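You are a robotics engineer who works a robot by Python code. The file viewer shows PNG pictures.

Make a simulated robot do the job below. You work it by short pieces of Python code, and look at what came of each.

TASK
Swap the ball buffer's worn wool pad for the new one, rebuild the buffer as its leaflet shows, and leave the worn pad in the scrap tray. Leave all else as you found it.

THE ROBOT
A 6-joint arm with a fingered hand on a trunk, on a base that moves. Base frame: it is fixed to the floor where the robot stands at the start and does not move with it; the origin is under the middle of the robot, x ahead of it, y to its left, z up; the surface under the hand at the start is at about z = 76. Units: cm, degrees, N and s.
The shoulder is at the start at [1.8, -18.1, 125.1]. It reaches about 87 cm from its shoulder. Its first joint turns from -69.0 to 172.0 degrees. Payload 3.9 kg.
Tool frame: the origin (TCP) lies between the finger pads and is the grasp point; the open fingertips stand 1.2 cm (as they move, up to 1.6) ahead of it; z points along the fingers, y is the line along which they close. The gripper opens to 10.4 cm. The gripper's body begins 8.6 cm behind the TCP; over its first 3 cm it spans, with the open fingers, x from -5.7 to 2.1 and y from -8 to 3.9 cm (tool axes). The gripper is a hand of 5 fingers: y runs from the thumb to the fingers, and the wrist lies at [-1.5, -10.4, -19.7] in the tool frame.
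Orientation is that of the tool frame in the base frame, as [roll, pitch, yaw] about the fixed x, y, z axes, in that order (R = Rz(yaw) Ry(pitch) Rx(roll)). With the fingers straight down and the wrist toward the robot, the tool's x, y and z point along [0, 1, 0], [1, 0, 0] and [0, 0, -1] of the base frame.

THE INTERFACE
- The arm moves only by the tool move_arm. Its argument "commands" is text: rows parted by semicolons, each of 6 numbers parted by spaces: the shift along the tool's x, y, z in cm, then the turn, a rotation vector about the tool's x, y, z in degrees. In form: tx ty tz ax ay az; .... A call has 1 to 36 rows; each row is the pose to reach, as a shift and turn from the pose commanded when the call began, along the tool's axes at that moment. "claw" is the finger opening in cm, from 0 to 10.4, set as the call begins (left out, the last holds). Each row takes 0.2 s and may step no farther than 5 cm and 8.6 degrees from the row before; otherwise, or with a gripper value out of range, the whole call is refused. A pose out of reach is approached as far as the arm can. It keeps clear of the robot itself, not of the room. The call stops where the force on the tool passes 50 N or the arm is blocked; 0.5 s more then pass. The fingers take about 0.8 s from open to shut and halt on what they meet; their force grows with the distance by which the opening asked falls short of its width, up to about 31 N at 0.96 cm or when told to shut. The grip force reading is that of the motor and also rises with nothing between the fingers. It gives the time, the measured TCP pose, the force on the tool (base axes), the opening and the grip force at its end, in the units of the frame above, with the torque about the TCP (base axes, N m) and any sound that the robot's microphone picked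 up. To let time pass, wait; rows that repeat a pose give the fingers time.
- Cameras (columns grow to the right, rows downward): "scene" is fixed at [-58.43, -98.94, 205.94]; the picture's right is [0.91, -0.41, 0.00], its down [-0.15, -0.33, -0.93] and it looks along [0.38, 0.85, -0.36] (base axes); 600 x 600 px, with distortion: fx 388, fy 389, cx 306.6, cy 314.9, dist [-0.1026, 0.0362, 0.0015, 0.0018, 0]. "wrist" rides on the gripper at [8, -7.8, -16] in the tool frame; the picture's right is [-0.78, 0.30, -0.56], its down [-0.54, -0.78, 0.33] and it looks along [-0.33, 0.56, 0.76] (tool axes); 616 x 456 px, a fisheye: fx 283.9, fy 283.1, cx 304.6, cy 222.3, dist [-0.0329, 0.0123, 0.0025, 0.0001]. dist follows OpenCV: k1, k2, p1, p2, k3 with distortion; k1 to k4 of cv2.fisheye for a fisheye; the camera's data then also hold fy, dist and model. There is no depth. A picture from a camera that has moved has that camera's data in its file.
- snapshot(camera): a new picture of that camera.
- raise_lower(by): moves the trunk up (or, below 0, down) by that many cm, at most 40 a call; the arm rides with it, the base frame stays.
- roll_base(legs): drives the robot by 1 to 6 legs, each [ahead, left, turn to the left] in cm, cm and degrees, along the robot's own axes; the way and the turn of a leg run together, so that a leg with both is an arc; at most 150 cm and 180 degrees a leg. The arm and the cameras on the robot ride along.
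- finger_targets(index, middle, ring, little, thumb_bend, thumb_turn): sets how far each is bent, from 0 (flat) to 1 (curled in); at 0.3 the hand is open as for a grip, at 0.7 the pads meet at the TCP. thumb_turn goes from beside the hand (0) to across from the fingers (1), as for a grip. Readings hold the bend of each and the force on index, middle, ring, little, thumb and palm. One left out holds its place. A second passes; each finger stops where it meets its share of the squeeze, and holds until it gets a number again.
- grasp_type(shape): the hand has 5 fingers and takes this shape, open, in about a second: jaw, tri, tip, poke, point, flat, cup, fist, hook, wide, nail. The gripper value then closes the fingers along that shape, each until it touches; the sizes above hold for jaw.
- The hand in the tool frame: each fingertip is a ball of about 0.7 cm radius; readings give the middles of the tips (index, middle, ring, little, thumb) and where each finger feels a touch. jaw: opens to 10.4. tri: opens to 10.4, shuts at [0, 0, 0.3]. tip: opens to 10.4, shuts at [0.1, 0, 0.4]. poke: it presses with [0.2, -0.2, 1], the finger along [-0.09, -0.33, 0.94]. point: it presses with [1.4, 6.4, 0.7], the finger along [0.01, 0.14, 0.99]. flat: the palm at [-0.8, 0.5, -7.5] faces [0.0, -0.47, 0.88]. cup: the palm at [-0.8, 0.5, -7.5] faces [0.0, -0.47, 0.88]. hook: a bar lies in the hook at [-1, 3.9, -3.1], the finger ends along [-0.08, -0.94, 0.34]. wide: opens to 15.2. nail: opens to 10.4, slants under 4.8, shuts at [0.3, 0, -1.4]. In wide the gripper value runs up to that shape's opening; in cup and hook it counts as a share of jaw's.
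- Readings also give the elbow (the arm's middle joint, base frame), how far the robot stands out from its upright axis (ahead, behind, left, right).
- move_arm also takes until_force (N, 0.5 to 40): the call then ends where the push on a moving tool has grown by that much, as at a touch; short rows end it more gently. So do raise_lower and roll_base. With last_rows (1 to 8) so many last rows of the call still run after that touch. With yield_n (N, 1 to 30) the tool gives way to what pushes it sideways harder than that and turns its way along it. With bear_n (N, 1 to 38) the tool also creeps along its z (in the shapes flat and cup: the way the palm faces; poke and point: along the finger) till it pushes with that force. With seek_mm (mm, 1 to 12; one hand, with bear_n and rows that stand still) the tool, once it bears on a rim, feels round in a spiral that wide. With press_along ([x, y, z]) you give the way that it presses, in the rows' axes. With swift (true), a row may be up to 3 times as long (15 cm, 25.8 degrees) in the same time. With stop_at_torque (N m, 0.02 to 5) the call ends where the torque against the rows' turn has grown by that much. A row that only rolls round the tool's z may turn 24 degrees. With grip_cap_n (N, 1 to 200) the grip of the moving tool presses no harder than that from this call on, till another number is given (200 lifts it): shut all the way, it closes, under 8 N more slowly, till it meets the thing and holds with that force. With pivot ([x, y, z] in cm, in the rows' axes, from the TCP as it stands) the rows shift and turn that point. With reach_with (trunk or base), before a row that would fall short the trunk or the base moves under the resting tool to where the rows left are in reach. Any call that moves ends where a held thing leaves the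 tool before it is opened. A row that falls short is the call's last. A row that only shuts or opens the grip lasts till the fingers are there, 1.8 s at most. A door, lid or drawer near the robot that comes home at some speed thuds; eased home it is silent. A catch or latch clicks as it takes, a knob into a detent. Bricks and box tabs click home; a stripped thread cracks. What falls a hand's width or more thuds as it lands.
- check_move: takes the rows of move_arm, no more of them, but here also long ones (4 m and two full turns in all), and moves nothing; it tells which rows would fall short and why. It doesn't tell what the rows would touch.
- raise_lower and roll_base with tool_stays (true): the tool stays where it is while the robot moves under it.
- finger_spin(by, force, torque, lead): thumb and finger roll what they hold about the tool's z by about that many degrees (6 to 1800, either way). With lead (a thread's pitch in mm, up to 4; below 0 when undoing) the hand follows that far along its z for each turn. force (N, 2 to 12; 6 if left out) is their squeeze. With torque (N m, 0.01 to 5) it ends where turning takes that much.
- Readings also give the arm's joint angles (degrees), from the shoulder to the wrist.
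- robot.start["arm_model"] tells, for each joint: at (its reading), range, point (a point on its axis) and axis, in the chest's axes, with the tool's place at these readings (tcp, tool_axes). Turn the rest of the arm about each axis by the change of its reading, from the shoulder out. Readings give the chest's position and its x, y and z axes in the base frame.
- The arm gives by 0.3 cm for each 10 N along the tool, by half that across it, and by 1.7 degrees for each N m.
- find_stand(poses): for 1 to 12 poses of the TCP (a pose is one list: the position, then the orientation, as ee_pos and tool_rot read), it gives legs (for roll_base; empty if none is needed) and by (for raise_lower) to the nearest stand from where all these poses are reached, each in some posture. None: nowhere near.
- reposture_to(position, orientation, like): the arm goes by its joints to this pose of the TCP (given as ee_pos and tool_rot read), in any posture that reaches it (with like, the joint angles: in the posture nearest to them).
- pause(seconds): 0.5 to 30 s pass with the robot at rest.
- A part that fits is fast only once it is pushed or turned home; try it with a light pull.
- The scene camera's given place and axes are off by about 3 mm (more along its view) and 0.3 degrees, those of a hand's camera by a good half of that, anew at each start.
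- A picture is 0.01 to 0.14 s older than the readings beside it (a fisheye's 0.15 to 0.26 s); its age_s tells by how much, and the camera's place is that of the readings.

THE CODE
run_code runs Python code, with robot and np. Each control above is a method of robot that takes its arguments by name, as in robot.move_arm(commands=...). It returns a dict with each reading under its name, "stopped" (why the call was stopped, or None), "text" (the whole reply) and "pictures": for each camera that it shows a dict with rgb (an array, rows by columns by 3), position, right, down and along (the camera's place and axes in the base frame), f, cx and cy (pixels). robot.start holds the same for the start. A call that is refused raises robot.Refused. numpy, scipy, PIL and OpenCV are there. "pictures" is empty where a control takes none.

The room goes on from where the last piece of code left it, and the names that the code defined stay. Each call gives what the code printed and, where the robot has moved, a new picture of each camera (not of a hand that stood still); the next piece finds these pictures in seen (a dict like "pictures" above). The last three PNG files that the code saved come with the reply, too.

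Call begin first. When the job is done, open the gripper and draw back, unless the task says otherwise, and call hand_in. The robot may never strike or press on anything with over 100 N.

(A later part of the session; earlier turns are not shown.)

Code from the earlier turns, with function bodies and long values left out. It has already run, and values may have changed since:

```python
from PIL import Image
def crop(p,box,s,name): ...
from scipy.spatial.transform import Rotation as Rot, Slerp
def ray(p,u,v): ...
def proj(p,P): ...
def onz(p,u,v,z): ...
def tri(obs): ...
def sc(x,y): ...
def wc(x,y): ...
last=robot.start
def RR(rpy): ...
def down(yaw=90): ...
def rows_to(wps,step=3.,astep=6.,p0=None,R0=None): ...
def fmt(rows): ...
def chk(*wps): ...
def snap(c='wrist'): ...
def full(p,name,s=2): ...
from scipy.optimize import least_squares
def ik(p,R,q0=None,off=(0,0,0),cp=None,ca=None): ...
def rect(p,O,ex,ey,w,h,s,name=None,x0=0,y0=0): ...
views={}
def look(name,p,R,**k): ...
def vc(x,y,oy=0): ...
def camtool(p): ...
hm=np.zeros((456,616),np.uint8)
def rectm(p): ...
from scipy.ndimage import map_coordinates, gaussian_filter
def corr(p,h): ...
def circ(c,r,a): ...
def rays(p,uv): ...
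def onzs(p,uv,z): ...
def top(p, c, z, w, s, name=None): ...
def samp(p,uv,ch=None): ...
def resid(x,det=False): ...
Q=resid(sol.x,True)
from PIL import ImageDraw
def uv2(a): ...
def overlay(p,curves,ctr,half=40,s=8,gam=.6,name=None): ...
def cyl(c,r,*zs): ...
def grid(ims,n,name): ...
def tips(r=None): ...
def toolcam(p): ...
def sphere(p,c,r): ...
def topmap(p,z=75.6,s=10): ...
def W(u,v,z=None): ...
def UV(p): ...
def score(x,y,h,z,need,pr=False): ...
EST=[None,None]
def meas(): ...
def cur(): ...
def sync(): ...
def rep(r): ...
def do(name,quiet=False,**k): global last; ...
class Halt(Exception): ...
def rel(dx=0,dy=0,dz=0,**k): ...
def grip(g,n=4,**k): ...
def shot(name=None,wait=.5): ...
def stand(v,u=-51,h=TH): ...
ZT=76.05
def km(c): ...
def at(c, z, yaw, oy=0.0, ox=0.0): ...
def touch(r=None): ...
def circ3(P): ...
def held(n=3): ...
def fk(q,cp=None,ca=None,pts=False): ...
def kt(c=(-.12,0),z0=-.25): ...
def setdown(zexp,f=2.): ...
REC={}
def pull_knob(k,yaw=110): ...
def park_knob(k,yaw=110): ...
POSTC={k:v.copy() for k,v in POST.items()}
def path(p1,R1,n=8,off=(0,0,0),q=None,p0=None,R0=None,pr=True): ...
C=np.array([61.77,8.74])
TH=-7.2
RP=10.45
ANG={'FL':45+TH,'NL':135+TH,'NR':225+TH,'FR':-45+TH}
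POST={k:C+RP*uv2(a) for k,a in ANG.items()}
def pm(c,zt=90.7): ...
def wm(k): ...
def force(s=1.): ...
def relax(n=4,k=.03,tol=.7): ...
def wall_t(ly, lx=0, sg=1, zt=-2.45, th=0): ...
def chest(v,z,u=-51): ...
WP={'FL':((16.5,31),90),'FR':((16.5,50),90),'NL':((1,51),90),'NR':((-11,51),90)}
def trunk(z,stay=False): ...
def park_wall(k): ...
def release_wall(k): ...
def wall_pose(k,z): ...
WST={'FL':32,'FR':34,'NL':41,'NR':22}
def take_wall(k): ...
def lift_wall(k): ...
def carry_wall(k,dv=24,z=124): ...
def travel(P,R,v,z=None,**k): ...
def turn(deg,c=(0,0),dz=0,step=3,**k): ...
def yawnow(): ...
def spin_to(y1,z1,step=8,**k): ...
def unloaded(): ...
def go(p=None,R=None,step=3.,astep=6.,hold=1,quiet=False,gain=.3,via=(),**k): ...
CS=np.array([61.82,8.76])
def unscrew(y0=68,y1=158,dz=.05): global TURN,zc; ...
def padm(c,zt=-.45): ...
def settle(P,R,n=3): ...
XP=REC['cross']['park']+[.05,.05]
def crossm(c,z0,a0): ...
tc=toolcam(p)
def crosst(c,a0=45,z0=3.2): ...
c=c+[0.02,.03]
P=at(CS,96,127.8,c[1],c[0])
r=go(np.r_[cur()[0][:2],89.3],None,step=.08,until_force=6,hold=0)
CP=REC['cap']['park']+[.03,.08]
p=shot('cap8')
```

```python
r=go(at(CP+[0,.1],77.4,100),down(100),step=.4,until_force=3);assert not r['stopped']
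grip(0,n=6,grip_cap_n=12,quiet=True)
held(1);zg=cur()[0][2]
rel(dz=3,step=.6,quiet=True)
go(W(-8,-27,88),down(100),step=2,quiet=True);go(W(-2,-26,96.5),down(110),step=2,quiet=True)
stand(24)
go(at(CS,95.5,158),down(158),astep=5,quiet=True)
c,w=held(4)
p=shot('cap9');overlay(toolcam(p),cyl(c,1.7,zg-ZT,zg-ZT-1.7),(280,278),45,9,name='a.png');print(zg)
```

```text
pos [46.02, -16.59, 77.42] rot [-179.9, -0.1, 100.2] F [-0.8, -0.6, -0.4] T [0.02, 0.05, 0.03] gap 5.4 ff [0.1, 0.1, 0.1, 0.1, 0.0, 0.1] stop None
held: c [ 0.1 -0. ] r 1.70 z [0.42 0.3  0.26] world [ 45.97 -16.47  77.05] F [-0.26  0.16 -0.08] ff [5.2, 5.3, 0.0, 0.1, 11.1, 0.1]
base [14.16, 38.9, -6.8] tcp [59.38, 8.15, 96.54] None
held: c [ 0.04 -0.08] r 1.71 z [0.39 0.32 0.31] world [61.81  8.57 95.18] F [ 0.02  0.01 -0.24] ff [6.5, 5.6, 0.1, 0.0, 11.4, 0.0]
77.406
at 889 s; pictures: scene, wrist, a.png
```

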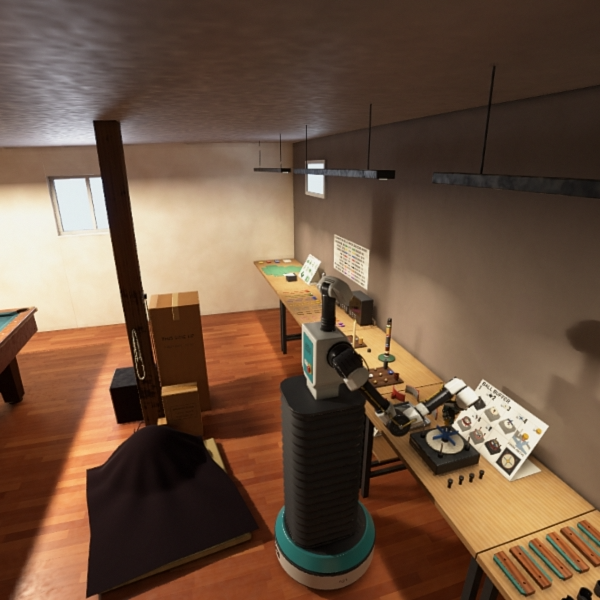

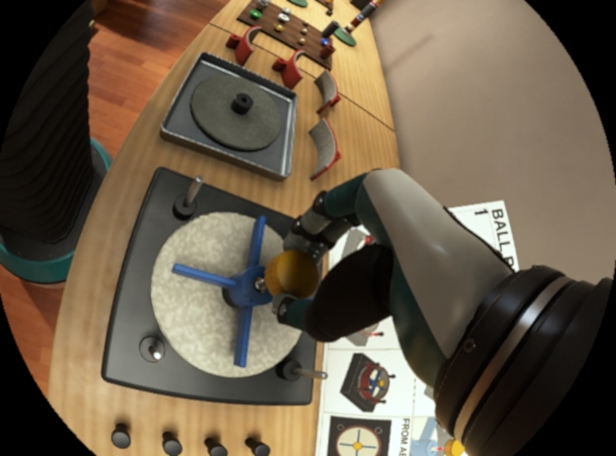

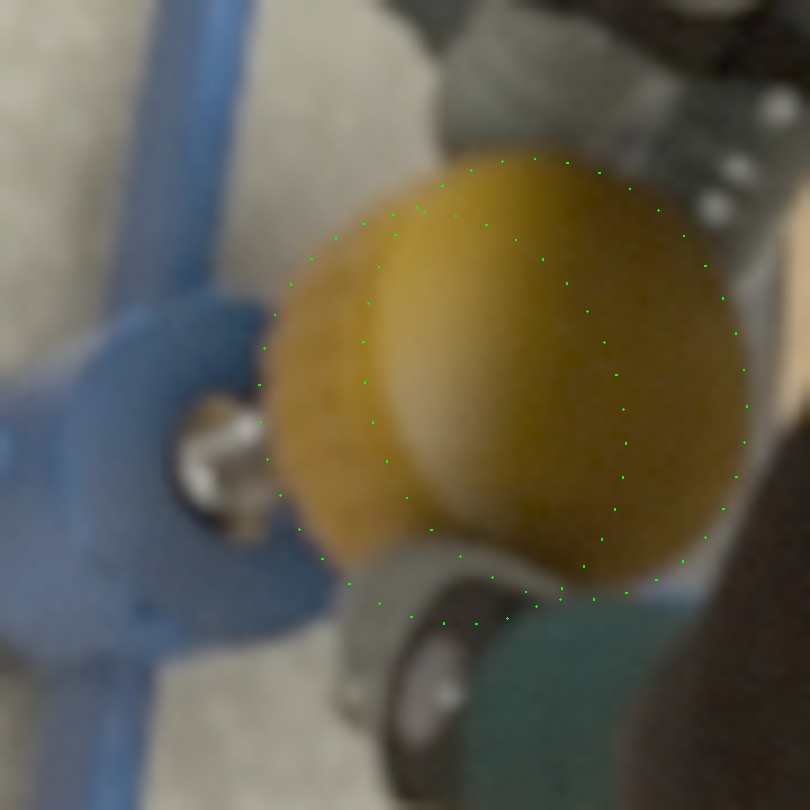

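```python
P=at(CS,93.7,158,-.04,.01);settle(P,down(158),4);rep(last)
r=go(np.r_[P[:2],91.7],down(158),step=.07,until_force=3,hold=0)
print(force(),last['ee_pos'],touch())
p=shot('cap10');overlay(toolcam(p),cyl(c,1.7,zg-ZT,zg-ZT-1.7),(280,278),45,9,name='a.png');
```

```text
pos [61.7, 8.86, 93.71] rot [-179.9, 0.2, 158.1] F [0.2, 1.0, -0.4] T [-0.01, -0.01, 0.02] gap 2.64 ff [6.1, 6.1, 0.0, 0.0, 11.5, 0.0] stop None
pos [61.87, 8.86, 92.15] rot [179.8, 0.0, 158.0] F [-0.3, 2.5, -0.4] T [0.03, 0.02, 0.04] gap 2.56 ff [7.3, 6.4, 0.1, 0.0, 10.8, 0.1] stop stopped in row 24: the force on the tool changed by as much as was asked; the commanded pose now lies on the row's line, as far along as the tool got
   >> stopped in row 24: the force on the tool changed by as much as was asked; the commanded pose now lies on the row's line, as far along as the tool got
[-0.61  2.64 -0.43] [61.87, 8.86, 92.15] [[0.6, 1.64, 0.43], [-0.78, 1.54, 0.32], None, None, [0.09, -1.73, 0.3]]
at 899 s; pictures: scene, wrist, a.png
```

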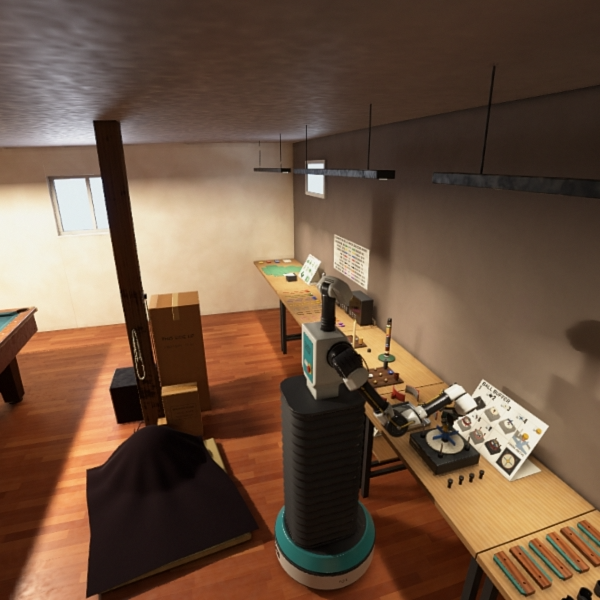

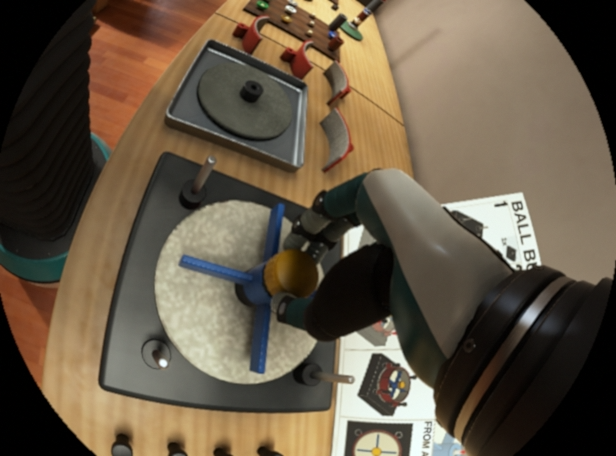

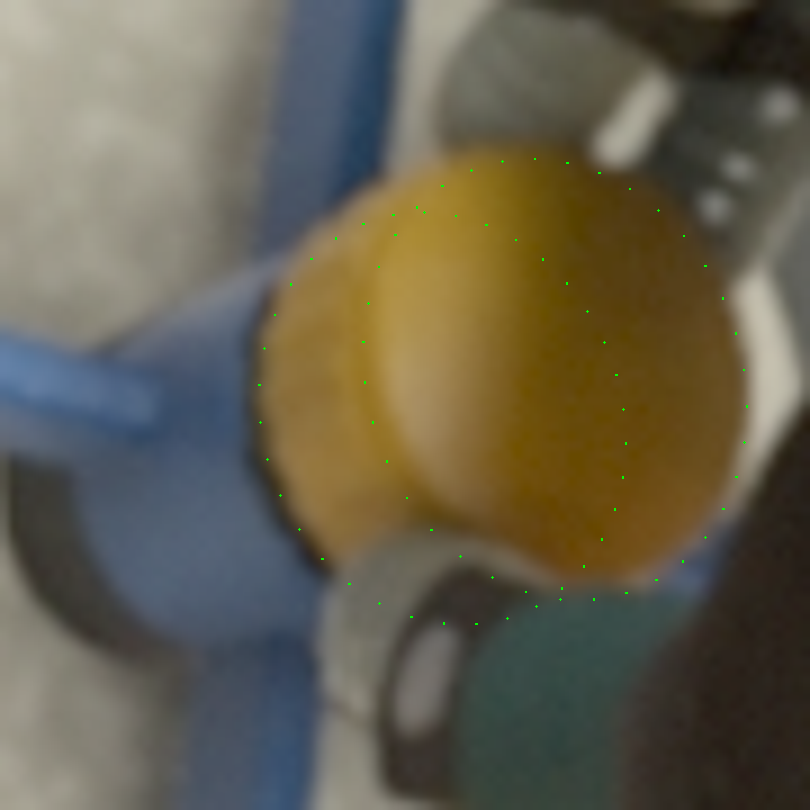

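```python
rel(0,.07,0,quiet=True,gain=.1)
def screw_stroke(y1=68,tq=.25,bear=3):
    y0=yawnow();n=int(np.ceil((y0-y1)/5));a=(y0-y1)/n
    p,R=cur()
    rows=[[0,0,0,0,0,0]]*2+[[0,0,0,0,0,a*i] for i in range(1,n+1)]
    r=do('move_arm',commands=fmt(rows),bear_n=bear,stop_at_torque=tq)
    pm,Rm=unloaded()
    EST[0]=np.r_[p[:2]+.2*(pm[:2]-p[:2]),pm[2]];EST[1]=Rm if r['stopped'] else down(y1)*Rot.from_rotvec(.3*(down(y1).inv()*Rm).as_rotvec())
    return r
r=screw_stroke();print(force(),last['ft_torque'],touch())
r=rel(dz=.45,step=.09,until_force=6,hold=0,gain=.1);print(force())
```

```text
pos [61.81, 8.87, 92.01] rot [179.6, -0.3, 68.0] F [2.1, -1.4, 2.1] T [0.01, -0.01, 0.02] gap 2.69 ff [7.8, 7.2, 0.0, 0.0, 11.3, 0.0] stop None
[ 1.53 -1.48  2.76] [-0.01, -0.02, 0.04] [[0.6, 1.56, 0.34], [-0.64, 1.48, 0.35], None, None, [0.13, -1.69, 0.33]]
pos [61.86, 8.75, 92.16] rot [-179.9, -0.2, 68.2] F [2.8, -2.0, -3.5] T [-0.06, -0.01, -0.01] gap 2.67 ff [7.7, 7.2, 0.1, 0.0, 10.3, 0.0] stop None
[ 3.37 -2.27 -3.67]
at 908 s; pictures: scene, wrist
```

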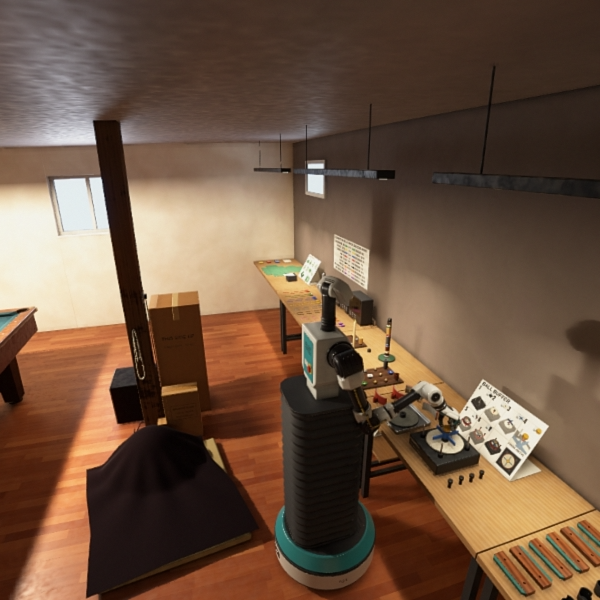

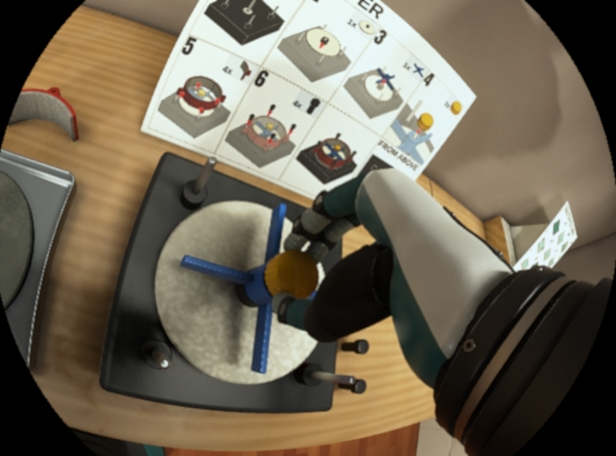

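```python
rel(dz=-.2,quiet=True,gain=.1)
TIN=90;zc=92.15
def screw(y0=158,y1=68,tq=.15,cap=10):
    global TIN,zc
    grip(5,n=3,quiet=True)
    spin_to(y0,zc,quiet=True)
    go(at(CS,zc+.2,0),down(y0),quiet=True);go(at(CS,zc,0),down(y0),quiet=True)
    grip(0,n=5,grip_cap_n=cap,quiet=True);F0=force(.5)
    r=spin_to(y1,zc-.06,step=5,stop_at_torque=tq,quiet=True);zc-=.031
    TIN+=y0-last['tool_rot'][2];F1=force(.5)
    print('in',round(TIN),'F0',F0,'F1',F1,'T',last['ft_torque'],last['ee_pos'],last['tool_rot'],'stopped',bool(r['stopped']))
    return bool(r['stopped']) or last['ft_torque'][2]>.12
for i in range(7):
    if screw(): break
```

```text
in 180 F0 [-0.14  0.69  0.36] F1 [-0.5  -1.75 -0.35] T [-0.03, -0.05, 0.04] [61.84, 8.71, 92.11] [-179.8, 0.3, 68.2] stopped False
in 270 F0 [ 1.59  1.84 -0.6 ] F1 [-0.45 -1.01 -0.71] T [-0.03, -0.04, 0.01] [61.78, 8.68, 92.12] [179.9, -0.1, 68.3] stopped False
in 359 F0 [-0.05  0.48 -0.33] F1 [ 0.22 -1.11  1.28] T [0.01, -0.04, 0.02] [61.81, 8.59, 92.0] [-179.9, 0.0, 68.3] stopped False
in 449 F0 [0.63 1.49 0.03] F1 [ 0.37  0.26 -0.18] T [-0.01, -0.01, 0.07] [61.84, 8.72, 91.92] [-179.9, -0.1, 68.2] stopped False
in 539 F0 [-0.12  2.76  0.36] F1 [3.01 0.41 0.09] T [0.0, -0.05, 0.07] [61.9, 8.79, 91.99] [180.0, 0.1, 68.0] stopped False
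in 630 F0 [0.86 3.11 0.2 ] F1 [ 2.66 -1.29  0.03] T [-0.01, -0.07, 0.05] [61.78, 8.79, 91.92] [-179.8, 0.1, 67.9] stopped False
in 719 F0 [0.44 2.   0.05] F1 [-0.01 -1.51  1.35] T [-0.04, -0.04, 0.05] [61.82, 8.69, 91.89] [-180.0, -0.1, 68.3] stopped False
at 1000 s; pictures: scene, wrist
```

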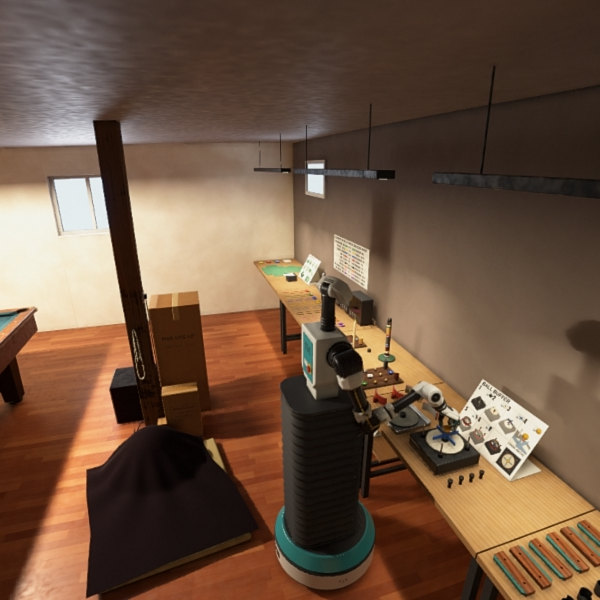

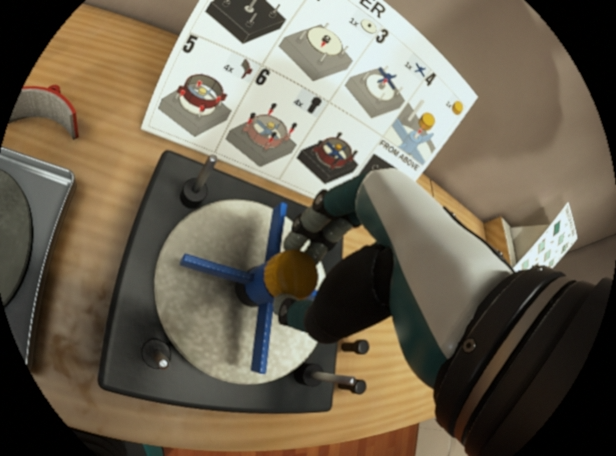

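```python
for i in range(10):
    if screw(): break
```

```text
in 809 F0 [-0.02 -0.25 -0.02] F1 [-0.22 -1.97  0.89] T [-0.02, -0.01, 0.03] [61.86, 8.73, 91.89] [-179.8, -0.1, 68.1] stopped False
in 899 F0 [1.   2.63 0.02] F1 [ 0.25 -1.    0.05] T [-0.01, -0.05, 0.03] [61.83, 8.8, 91.88] [-180.0, 0.0, 68.0] stopped False
in 989 F0 [1.83 1.69 0.05] F1 [-0.23 -1.5   0.12] T [0.01, 0.01, 0.04] [61.78, 8.84, 91.83] [-179.8, -0.1, 68.3] stopped False
in 1079 F0 [1.22 2.25 0.46] F1 [ 1.79 -0.58  1.24] T [0.02, 0.0, 0.05] [61.87, 8.79, 91.92] [-179.9, -0.2, 68.0] stopped False
in 1169 F0 [-0.05 -1.25 -0.32] F1 [-0.2  -0.42  0.49] T [-0.02, 0.04, 0.02] [61.77, 8.74, 91.75] [179.8, 0.1, 68.2] stopped False
in 1259 F0 [ 0.1  -0.07  0.1 ] F1 [ 0.42  1.21 -0.08] T [-0.02, 0.01, 0.03] [61.82, 8.78, 91.9] [-179.9, 0.0, 68.2] stopped False
in 1349 F0 [-0.18  0.26 -0.32] F1 [ 1.2   0.23 -0.07] T [-0.02, -0.03, 0.05] [61.7, 8.89, 91.81] [-179.8, 0.0, 68.0] stopped False
in 1439 F0 [ 0.15 -0.3  -0.14] F1 [ 0.11  0.11 -0.17] T [0.01, -0.04, 0.07] [61.85, 8.82, 91.77] [180.0, 0.1, 68.0] stopped False
   >> stopped in row 4: the torque grew by the amount asked; the commanded pose is now the measured one
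in 1455 F0 [-0.14  1.64 -0.02] F1 [ 0.21  2.53 -0.08] T [0.04, -0.02, 0.13] [61.75, 8.84, 91.54] [179.9, -0.5, 141.9] stopped True
at 1117 s; pictures: scene, wrist
```

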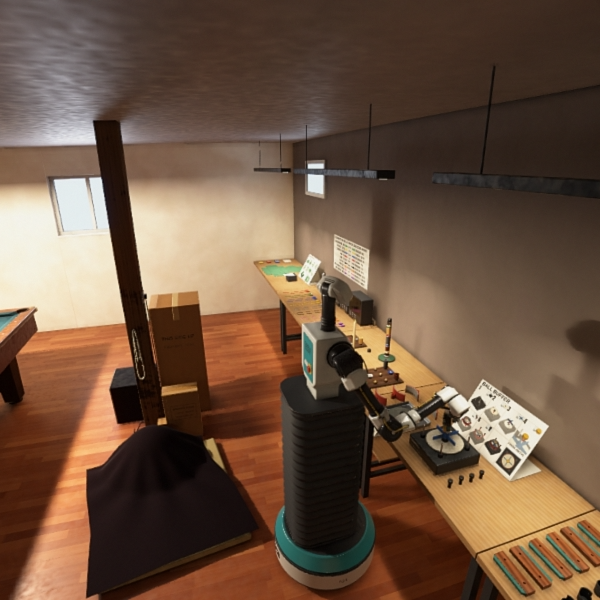

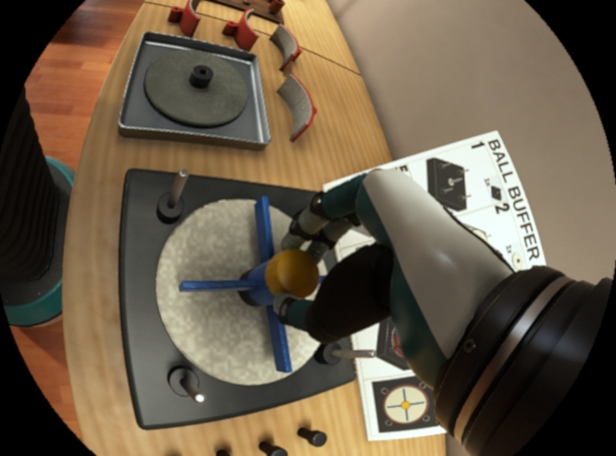

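```python
grip(0,n=3,grip_cap_n=20,quiet=True)
def torque(n=3):
    return np.mean([do('pause',seconds=.5,quiet=True)['ft_torque'][2] for i in range(n)])
print(torque(),last['finger forces'])
for i in range(10):
    r=turn(-4,(0,0),step=1,hold=1,quiet=True,gain=.1,stop_at_torque=.25)
    T=torque();print(last['tool_rot'][2],round(T,3),last['mean force'],last['finger forces'])
    if T>.34: break
```

```text
0.20666666666666667 [13.1, 8.7, 0.1, 0.1, 19.0, 0.1]
137.7 0.233 [1.96, -1.59, 0.29] [13.3, 9.6, 0.0, 0.1, 20.1, 0.0]
134.1 0.273 [0.69, 1.95, 0.13] [16.3, 9.2, 0.0, 0.1, 19.1, 0.0]
129.9 0.267 [3.27, 1.75, -0.2] [15.8, 10.1, 0.0, 0.0, 18.1, 0.0]
125.8 0.3 [0.59, 2.72, 0.32] [16.0, 9.5, 0.1, 0.1, 19.2, 0.0]
122.3 0.413 [0.07, 2.99, 0.16] [16.2, 8.6, 0.0, 0.0, 19.8, 0.0]
at 1133 s; pictures: scene, wrist
```

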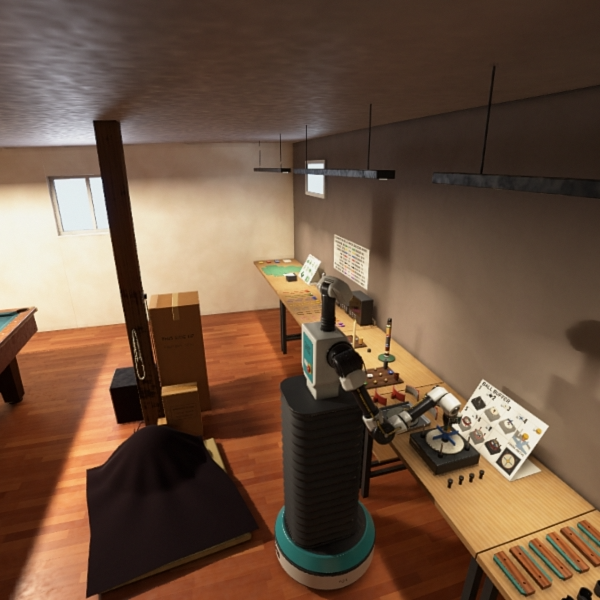

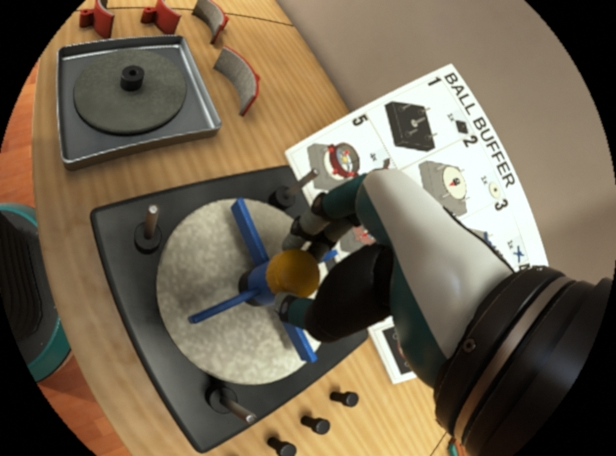

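```python
grip(0,n=2,grip_cap_n=4,quiet=True);grip(5.2,n=3,quiet=True)
go(at(CS,96,115),down(115),quiet=True)
go((52,-5,95),down(115),step=2,quiet=True)
go((51,-6,88),down(115),step=2,quiet=True)
p=shot('cap11')
m=cyl(C,1.7,92.2,90.5)+cyl(C,1.6,86.7)
grid([overlay(views['cap5'],m,np.r_[C,88],60,6),overlay(p,m,np.r_[C,88],60,6)],2,'a.png')
go((52,-5,97),down(115),step=2,quiet=True)
```

```text
at 1144 s; pictures: scene, wrist, a.png
```

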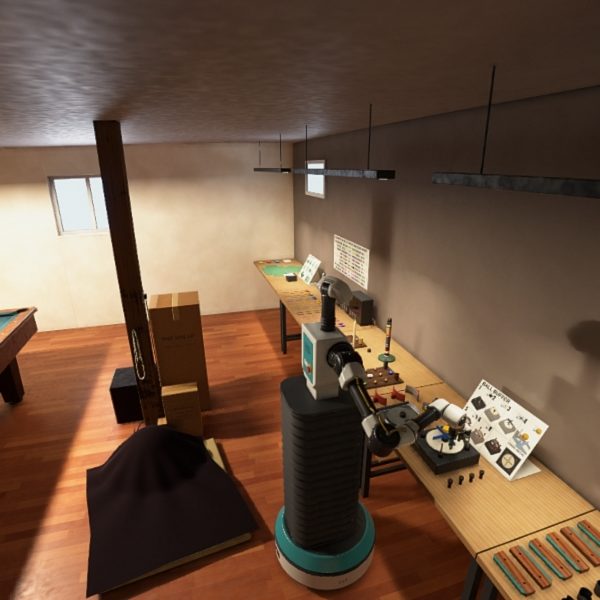

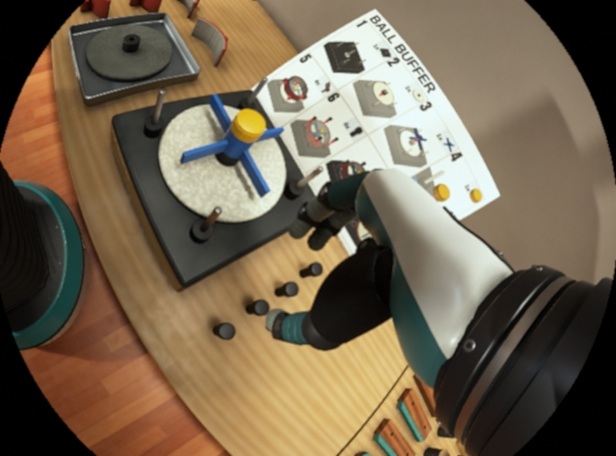

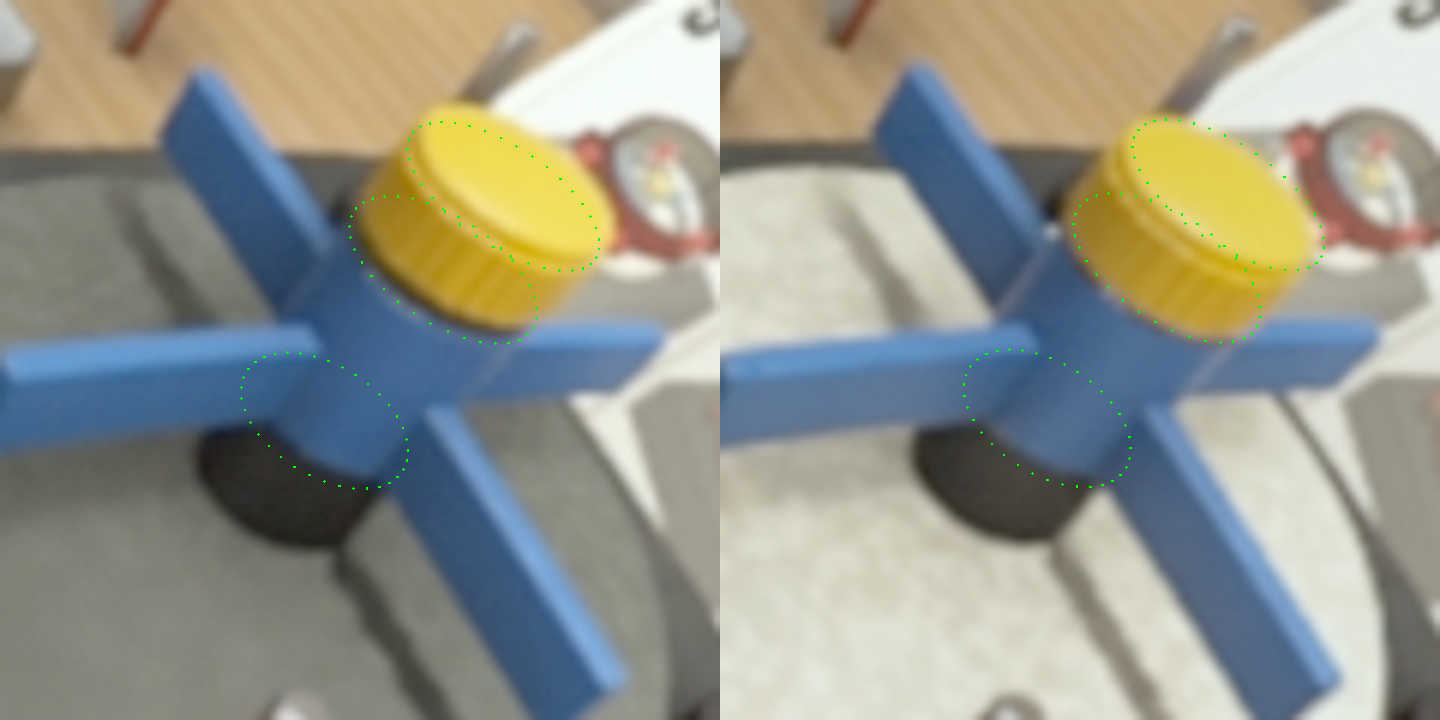

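```python
def rimpts(p,c,a0,z,angs,mask=True,w=.7):
    o=[]
    for a in angs:
        rr=np.arange(8.34-w,8.34+w,.02);P=np.stack([c[0]+rr*np.cos(np.radians(a0+a)),c[1]+rr*np.sin(np.radians(a0+a)),z+0*rr],1)
        uv=proj(p,P)
        if (uv<2).any() or (uv[:,1]>452).any() or (uv[:,0]>612).any(): continue
        if mask and hm[uv[:,1].astype(int),uv[:,0].astype(int)].any(): continue
        s_=samp(p,uv);red=(s_[:,0]-s_[:,1])/(s_[:,0]+s_[:,1]+20);red2=s_[:,0]-s_[:,1];g=gaussian_filter(np.gradient(red2),2);i=g.argmax()
        if 5<i<len(rr)-5 and red[i:i+15].max()>.14 and red[max(0,i-15):i].min()<.08:o.append(P[i,:2])
    return np.array(o)
def fit_wall(p,lug,a0,z,sl=.06,mask=False,angs=None):
    if angs is None: angs=np.arange(-42,43,1.5)
    x=np.r_[lug,0.]
    for it in range(2):
        pts=rimpts(p,x[:2]-RP*uv2(a0+x[2]),a0+x[2],z,angs,mask)
        def f(x):
            c=x[:2]-RP*uv2(a0+x[2]);return np.r_[(np.linalg.norm(pts-c,axis=1)-8.34)/.06,(x[:2]-lug)/sl]
        s=least_squares(f,x,loss='soft_l1');x=s.x
    return x,pts,np.std(s.fun[:-2])*.06
def lug_touch(sg,n=4):
    L=[]
    for i in range(n):
        do('pause',seconds=.5,quiet=True);t=touch();tp=tips()
        if sg>0:
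            a,b=np.array(t[0][:2]),np.array(t[1][:2]);m=(a+b)/2;d=(a-b);h=np.linalg.norm(d)/2;d/=2*h
            L.append(m+np.array([d[1],-d[0]])*np.sqrt(1.1**2-h*h))
        else:
            a=np.array(t[4][:2]);L.append(np.r_[a[0]+(a[0]-tp[4][0])*1.5,a[1]+1.1])
    return np.mean(L,0)
def wall_t(ly,lx=0,sg=1,zt=-2.4,th=0):
    a0=(90 if sg>0 else -90)+th;c=np.array([lx,ly])-RP*uv2(a0)
    o=[circ(np.r_[c,z],r,a0+np.arange(-44.5,44.6,89/36)) for r,z in [(8.85,zt),(8.34,zt),(8.0 if sg>0 else 8.85,zt+4.95)]]
    return o+cyl((lx,ly),1.1,zt+1.85,zt+4.95)+cyl((lx,ly),.47,zt+1.85)
def get_wall(k,zt=124):
    uv,yaw=WP[k];P,R=REC['w'+k]['park'];R=down(yaw);sg=1 if k[0]=='F' else -1
    vb=UV(last['robot x, y, heading'])[1];dv=24
    go(W(min(max(uv[0],-4),7),vb-dv,97),R,step=2,astep=4,quiet=True,claw=5.2)
    stand(uv[1]+dv);trunk(zt)
    go(np.r_[P[:2],cur()[0][2]],R,step=2,quiet=True)
    settle(np.r_[P[:2],84],R,2)
    p=shot('gw0'+k);lug=P[:2]+(.62 if sg>0 else -.7)*uv2(yaw-90)
    x,pts,e=fit_wall(p,lug,yaw-90*sg,ZT+4.95,sl=.15,mask=True);print('on bench',x,len(pts),e,lug)
    return P,R,sg
def grab_wall(k,P,R,sg):
    r=go(np.r_[P[:2],78.6],R,step=.6,until_force=3,quiet=True);assert not r['stopped']
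    grip(0,n=6,grip_cap_n=14,quiet=True);print(force(),touch(),last['finger forces'],cur()[0])
    zt=cur()[0][2]-(ZT+4.95)
    rel(dz=3,step=.6,quiet=True);rel(dz=8,step=2,quiet=True)
    return zt
def inhand(k,zt):
    sg=1 if k[0]=='F' else -1
    lug=lug_touch(sg);p=shot('ih'+k);tc=toolcam(p)
    x,pts,e=fit_wall(tc,lug,90*sg,zt);print('touch',lug,'fit',x,len(pts),e)
    overlay(tc,wall_t(x[1],x[0],sg,zt,x[2]),(285,290) if sg>0 else (290,250),110 if sg>0 else 90,4.5 if sg>0 else 5.5,name='a.png');return x
P,R,sg=get_wall('FL')
zt=grab_wall('FL',P,R,sg)
x=inhand('FL',zt)
```

```text
base [18.15, 69.78, -6.5] tcp [72.9, 39.15, 96.95] None
on bench [82.21 37.55 -0.92] 26 0.006482123059761835 [82.11 37.55]
[-0.35 -0.03  0.09] [[0.59, 1.25, 0.45], [-0.57, 1.23, 0.37], None, None, [0.02, -1.91, 0.31]] [4.7, 6.3, 0.0, 0.1, 11.0, 0.0] [81.52 37.54 78.56]
touch [-0.13  0.46] fit [-0.13  0.78  0.7 ] 39 0.02517576765760667
at 1167 s; pictures: scene, wrist, a.png
```

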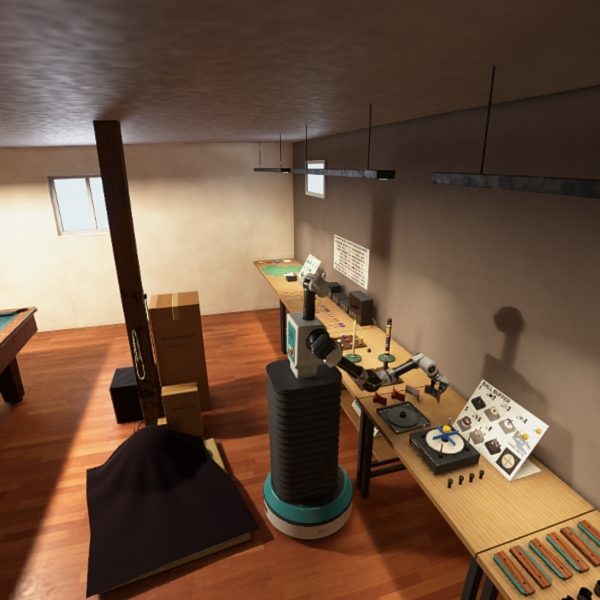

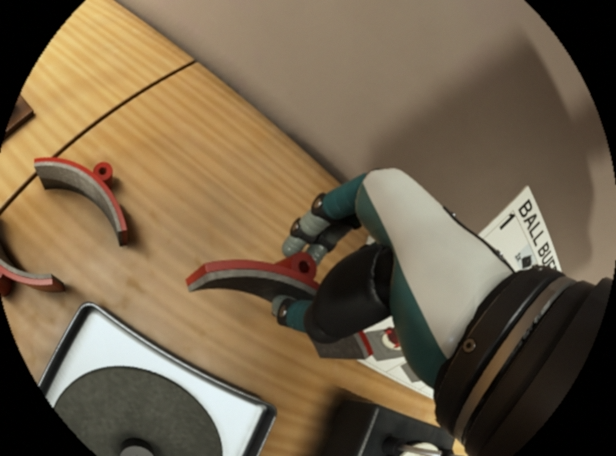

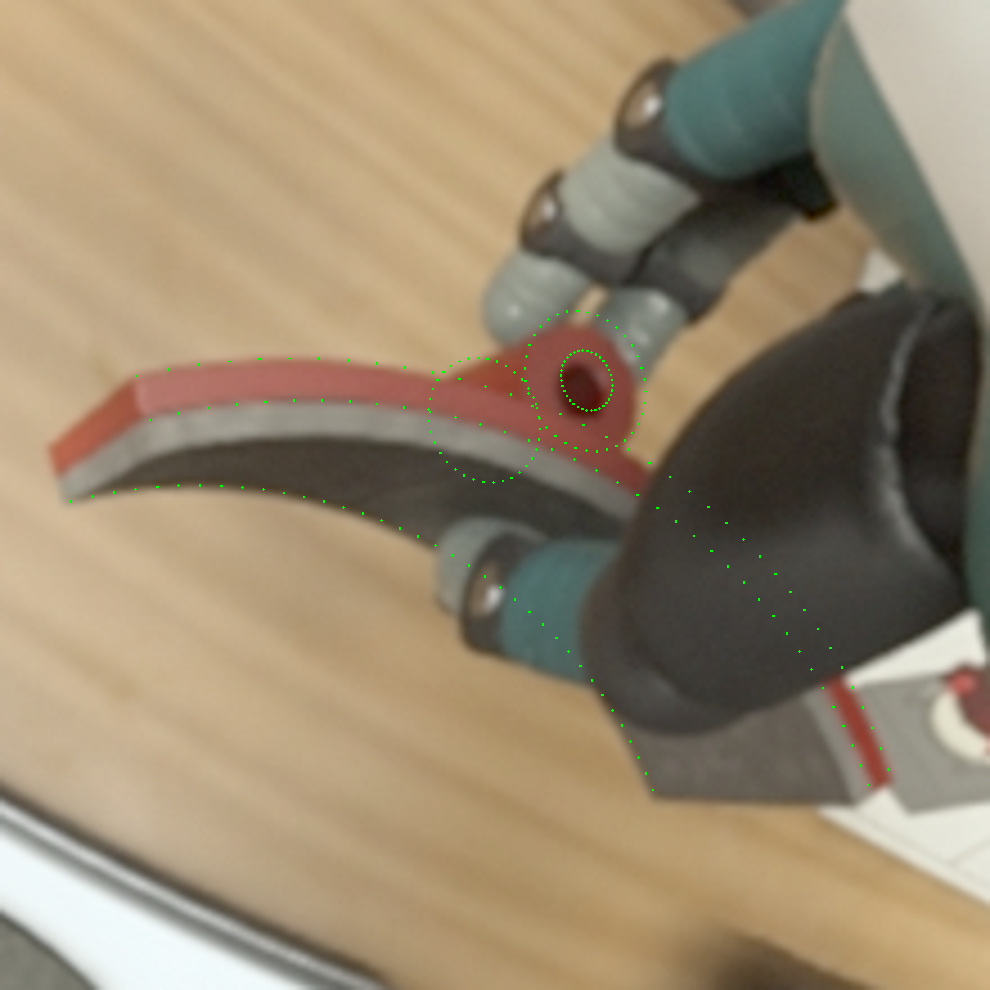

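```python
for n,k in [('w2','FL'),('w3','FL'),('gNL','NL')]:
    p=views[n];P,R=p['tcp'];l=R.inv().apply(np.r_[POST[k],0]-np.r_[P[:2],0])[:2];sg=1 if k[0]=='F' else -1
    x_,pts,e=fit_wall(toolcam(p),l,90*sg,P[2]-89.95);print(n,l,x_,len(pts),e,R.as_euler('xyz',degrees=True))
for v in ('v1','v4','v5'):
    print(v,[fit_wall(Q[v],POSTC[k],ANG[k],89.93,mask=True)[0][2].round(1) for k in POST])
def to_post(k,lug,th):
    yaw={'FL':127.8,'NR':127.8,'NL':37.8,'FR':37.8}[k]+th
    vb=UV(last['robot x, y, heading'])[1];v=WST[k]
    p,R=cur();u=UV(p)[0]
    go(W(min(max(u,-4),7),vb-24,p[2]),None,step=2,quiet=True)
    trunk(131)
    go(np.r_[cur()[0][:2],97],None,quiet=True)
    P=at(POST[k],97,yaw,lug[1],lug[0])
    go(P+np.r_[(vb-v)*uv2(TH+90),0],down(yaw),step=2,astep=4,quiet=True)
    stand(v);go(P,down(yaw),quiet=True);return yaw
yaw=to_post('FL',(-.13,.55),.5)
print(lug_touch(1))
```

```text
w2 [-0.08  0.9 ] [-0.08  0.98  0.91] 37 0.020365657460827316 [179.9   0.  127.8]
w3 [0.09 0.69] [ 0.09  0.96 -1.23] 39 0.027694537925195252 [179.8   0.  127.8]
gNL [ 0.01 -0.69] [ 0.01 -0.76 -1.2 ] 36 0.02145764453549185 [179.9  -0.3  37.7]
v1 [np.float64(0.1), np.float64(-0.1), np.float64(0.0), np.float64(-0.0)]
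Traceback (most recent call last):
  File "code91", line 6, in <module>
    print(v,[fit_wall(Q[v],POSTC[k],ANG[k],89.93,mask=True)[0][2].round(1) for k in POST])
             ~~~~~~~~^^^^^^^^^^^^^^^^^^^^^^^^^^^^^^^^^^^^^^
  File "code90", line 19, in fit_wall
    s=least_squares(f,x,loss='soft_l1');x=s.x
  File "code90", line 18, in f
    c=x[:2]-RP*uv2(a0+x[2]);return np.r_[(np.linalg.norm(pts-c,axis=1)-8.34)/.06,(x[:2]-lug)/sl]
                                                         ~~~^~
ValueError: operands could not be broadcast together with shapes (0,) (2,)
at 1167 s; pictures: none, as the robot has not moved
```

```python
def to_post(k,lug,th):
    yaw={'FL':127.8,'NR':127.8,'NL':37.8,'FR':37.8}[k]+th
    vb=UV(last['robot x, y, heading'])[1];v=WST[k]
    p,R=cur();u=UV(p)[0]
    go(W(min(max(u,-4),7),vb-24,p[2]),None,step=2,quiet=True)
    trunk(131)
    go(np.r_[cur()[0][:2],97],None,quiet=True)
    P=at(POST[k],97,yaw,lug[1],lug[0])
    go(P+np.r_[(vb-v)*uv2(TH+90),0],down(yaw),step=2,astep=4,quiet=True)
    stand(v);go(P,down(yaw),quiet=True);return yaw
yaw=to_post('FL',(-.13,.55),-.2)
x=inhand('FL',zt)
```

```text
base [14.81, 46.83, -6.6] tcp [69.47, 14.71, 97.14] None
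touch [-0.14  0.5 ] fit [-0.15  0.79  1.65] 39 0.025929691242327517
at 1179 s; pictures: scene, wrist, a.png
```

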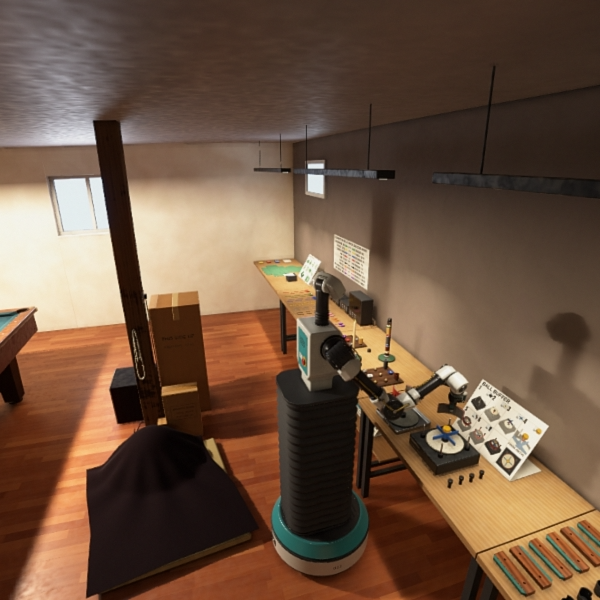

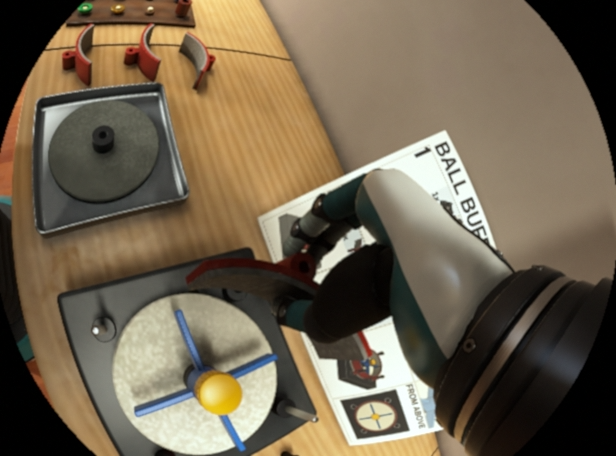

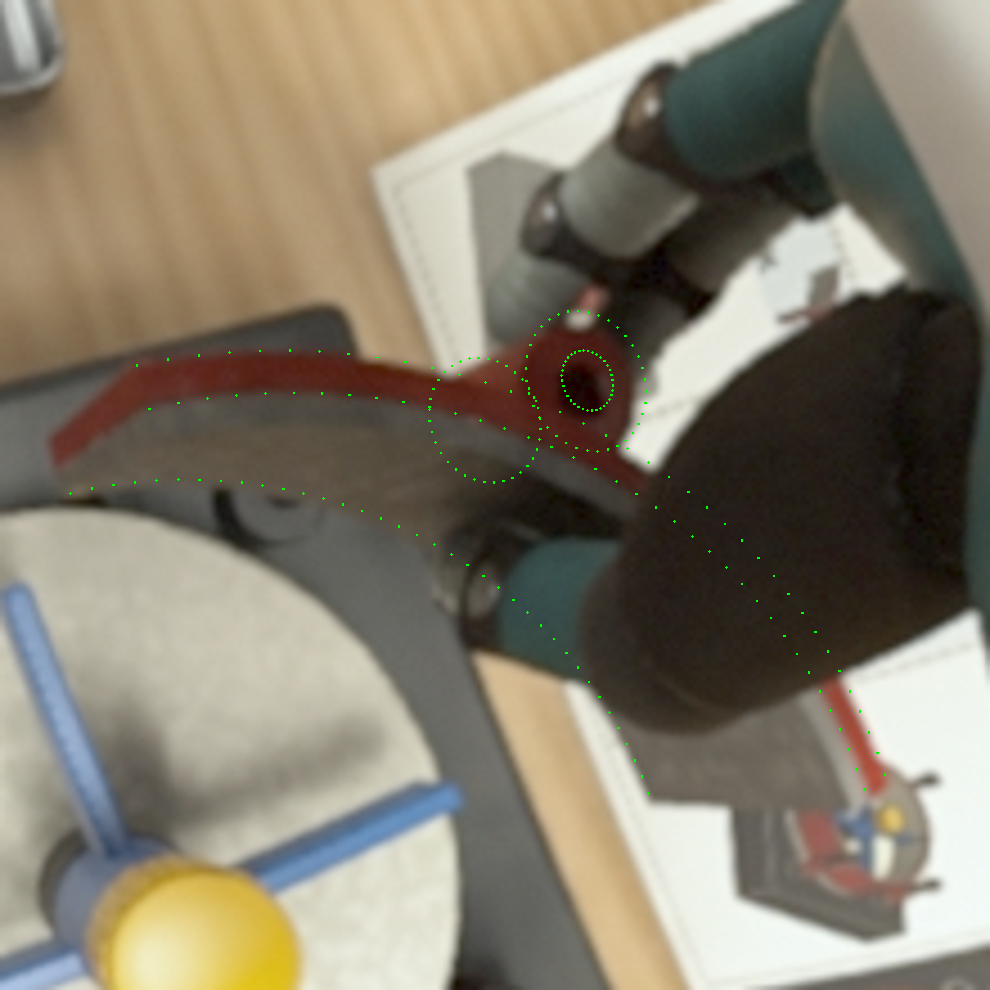

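```python
def insert_wall(k,lug,yaw):
    P=at(POST[k],94.2,yaw,lug[1],lug[0]);settle(P,down(yaw),3)
    r=go(np.r_[P[:2],92],down(yaw),step=.1,until_force=3,hold=0);F=force();print(F)
    if r['stopped']: return False
    r=go(np.r_[P[:2],88.2],down(yaw),step=.2,until_force=4,hold=0);F=force();print(F)
    if r['stopped']: return False
    r=go(np.r_[P[:2],86.9],down(yaw),step=.08,until_force=5,hold=0);F=force();print(F,last['ee_pos'])
    return True
print(insert_wall('FL',(-.14,.56),128.4))
```

```text
pos [69.47, 14.96, 92.06] rot [179.7, -0.1, 128.4] F [0.1, -0.8, -0.3] T [-0.04, -0.04, 0.01] gap 2.45 ff [5.3, 6.4, 0.1, 0.1, 10.4, 0.0] stop None
[-0.22  0.16 -0.71]
pos [69.4, 14.95, 88.25] rot [179.7, 0.0, 128.5] F [-0.7, 0.8, 0.1] T [0.01, -0.01, -0.01] gap 2.45 ff [5.7, 6.2, 0.0, 0.1, 10.5, 0.1] stop None
[-0.84  0.98 -0.29]
pos [69.62, 14.9, 87.34] rot [-179.8, 0.1, 128.6] F [0.0, 0.8, -0.3] T [0.02, -0.01, 0.0] gap 2.38 ff [7.2, 8.1, 0.0, 0.0, 13.6, 0.0] stop stopped in row 17: the force on the tool changed by as much as was asked; the commanded pose now lies on the row's line, as far along as the tool got
   >> stopped in row 17: the force on the tool changed by as much as was asked; the commanded pose now lies on the row's line, as far along as the tool got
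[0.8  0.7  0.53] [69.57, 14.89, 87.36]
True
at 1198 s; pictures: scene, wrist
```

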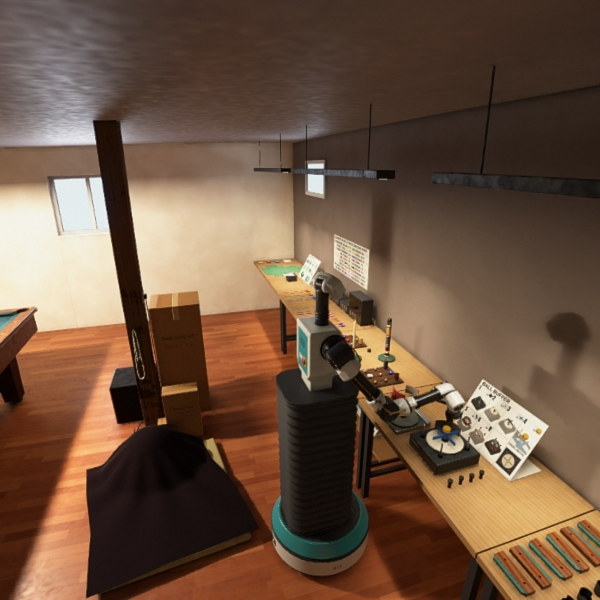

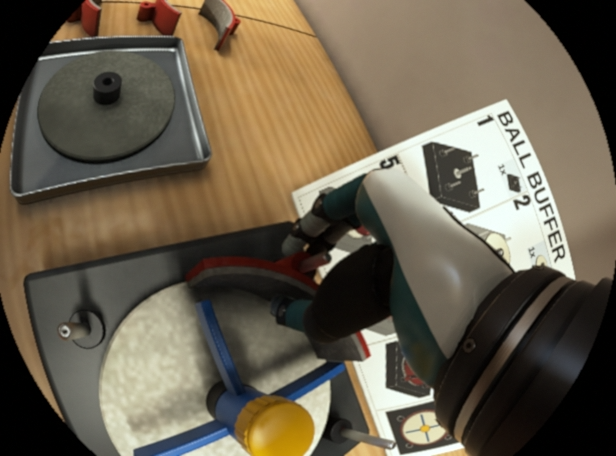

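```python
def ringm(ks=POST): 
    o=[]
    for k in ks: o+=[circ(np.r_[C,89.95],r,ANG[k]+np.arange(-44.5,44.6,89/30)) for r in (8.34,)]
    return o
def let_go_wall(k):
    grip(0,n=2,grip_cap_n=3,quiet=True);grip(5,n=3,quiet=True)
    p=shot('rw'+k);P,R=meas();l=R.inv().apply(np.r_[POST[k],0]-np.r_[P[:2],0])[:2];sg=1 if k[0]=='F' else -1
    x_,pts,e=fit_wall(toolcam(p),l,90*sg,P[2]-89.95);print('released, tool frame',l,x_,len(pts),e,'yaw',last['tool_rot'][2])
    r=rel(dz=9.5,step=.8,quiet=True,until_force=3);assert not r['stopped']
def survey(ks,name='a.png',P=None,yaw=115):
    go(np.r_[C+[1,-6.5],97] if P is None else P,down(yaw),step=2,astep=5,quiet=True)
    p=shot('sv')
    for k in ks:
        try:
            x_,pts,e=fit_wall(p,POST[k],ANG[k],89.95,mask=True,sl=.15);print(k,(x_[:2]-POST[k]),'angle %.1f'%x_[2],len(pts),round(e,3))
        except Exception as ex: print(k,'no fit')
    im=top(p,C,89.95,28,34);im=Image.fromarray((255*(im/255.)**.7).astype(np.uint8));d=ImageDraw.Draw(im)
    for q in np.vstack(ringm()):
        u,v=(C[1]+14-q[1])*34,(C[0]+14-q[0])*34;d.ellipse((u-1,v-1,u+1,v+1),fill=(0,255,0))
    im.save(name)
let_go_wall('FL')
survey(['FL'])
```

```text
released, tool frame [-0.15  0.68] [-0.15  0.59  2.34] 38 0.017467014179878424 yaw 128.4
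FL [-0.05 -0.04] angle -1.0 57 0.027
at 1207 s; pictures: scene, wrist, a.png
```

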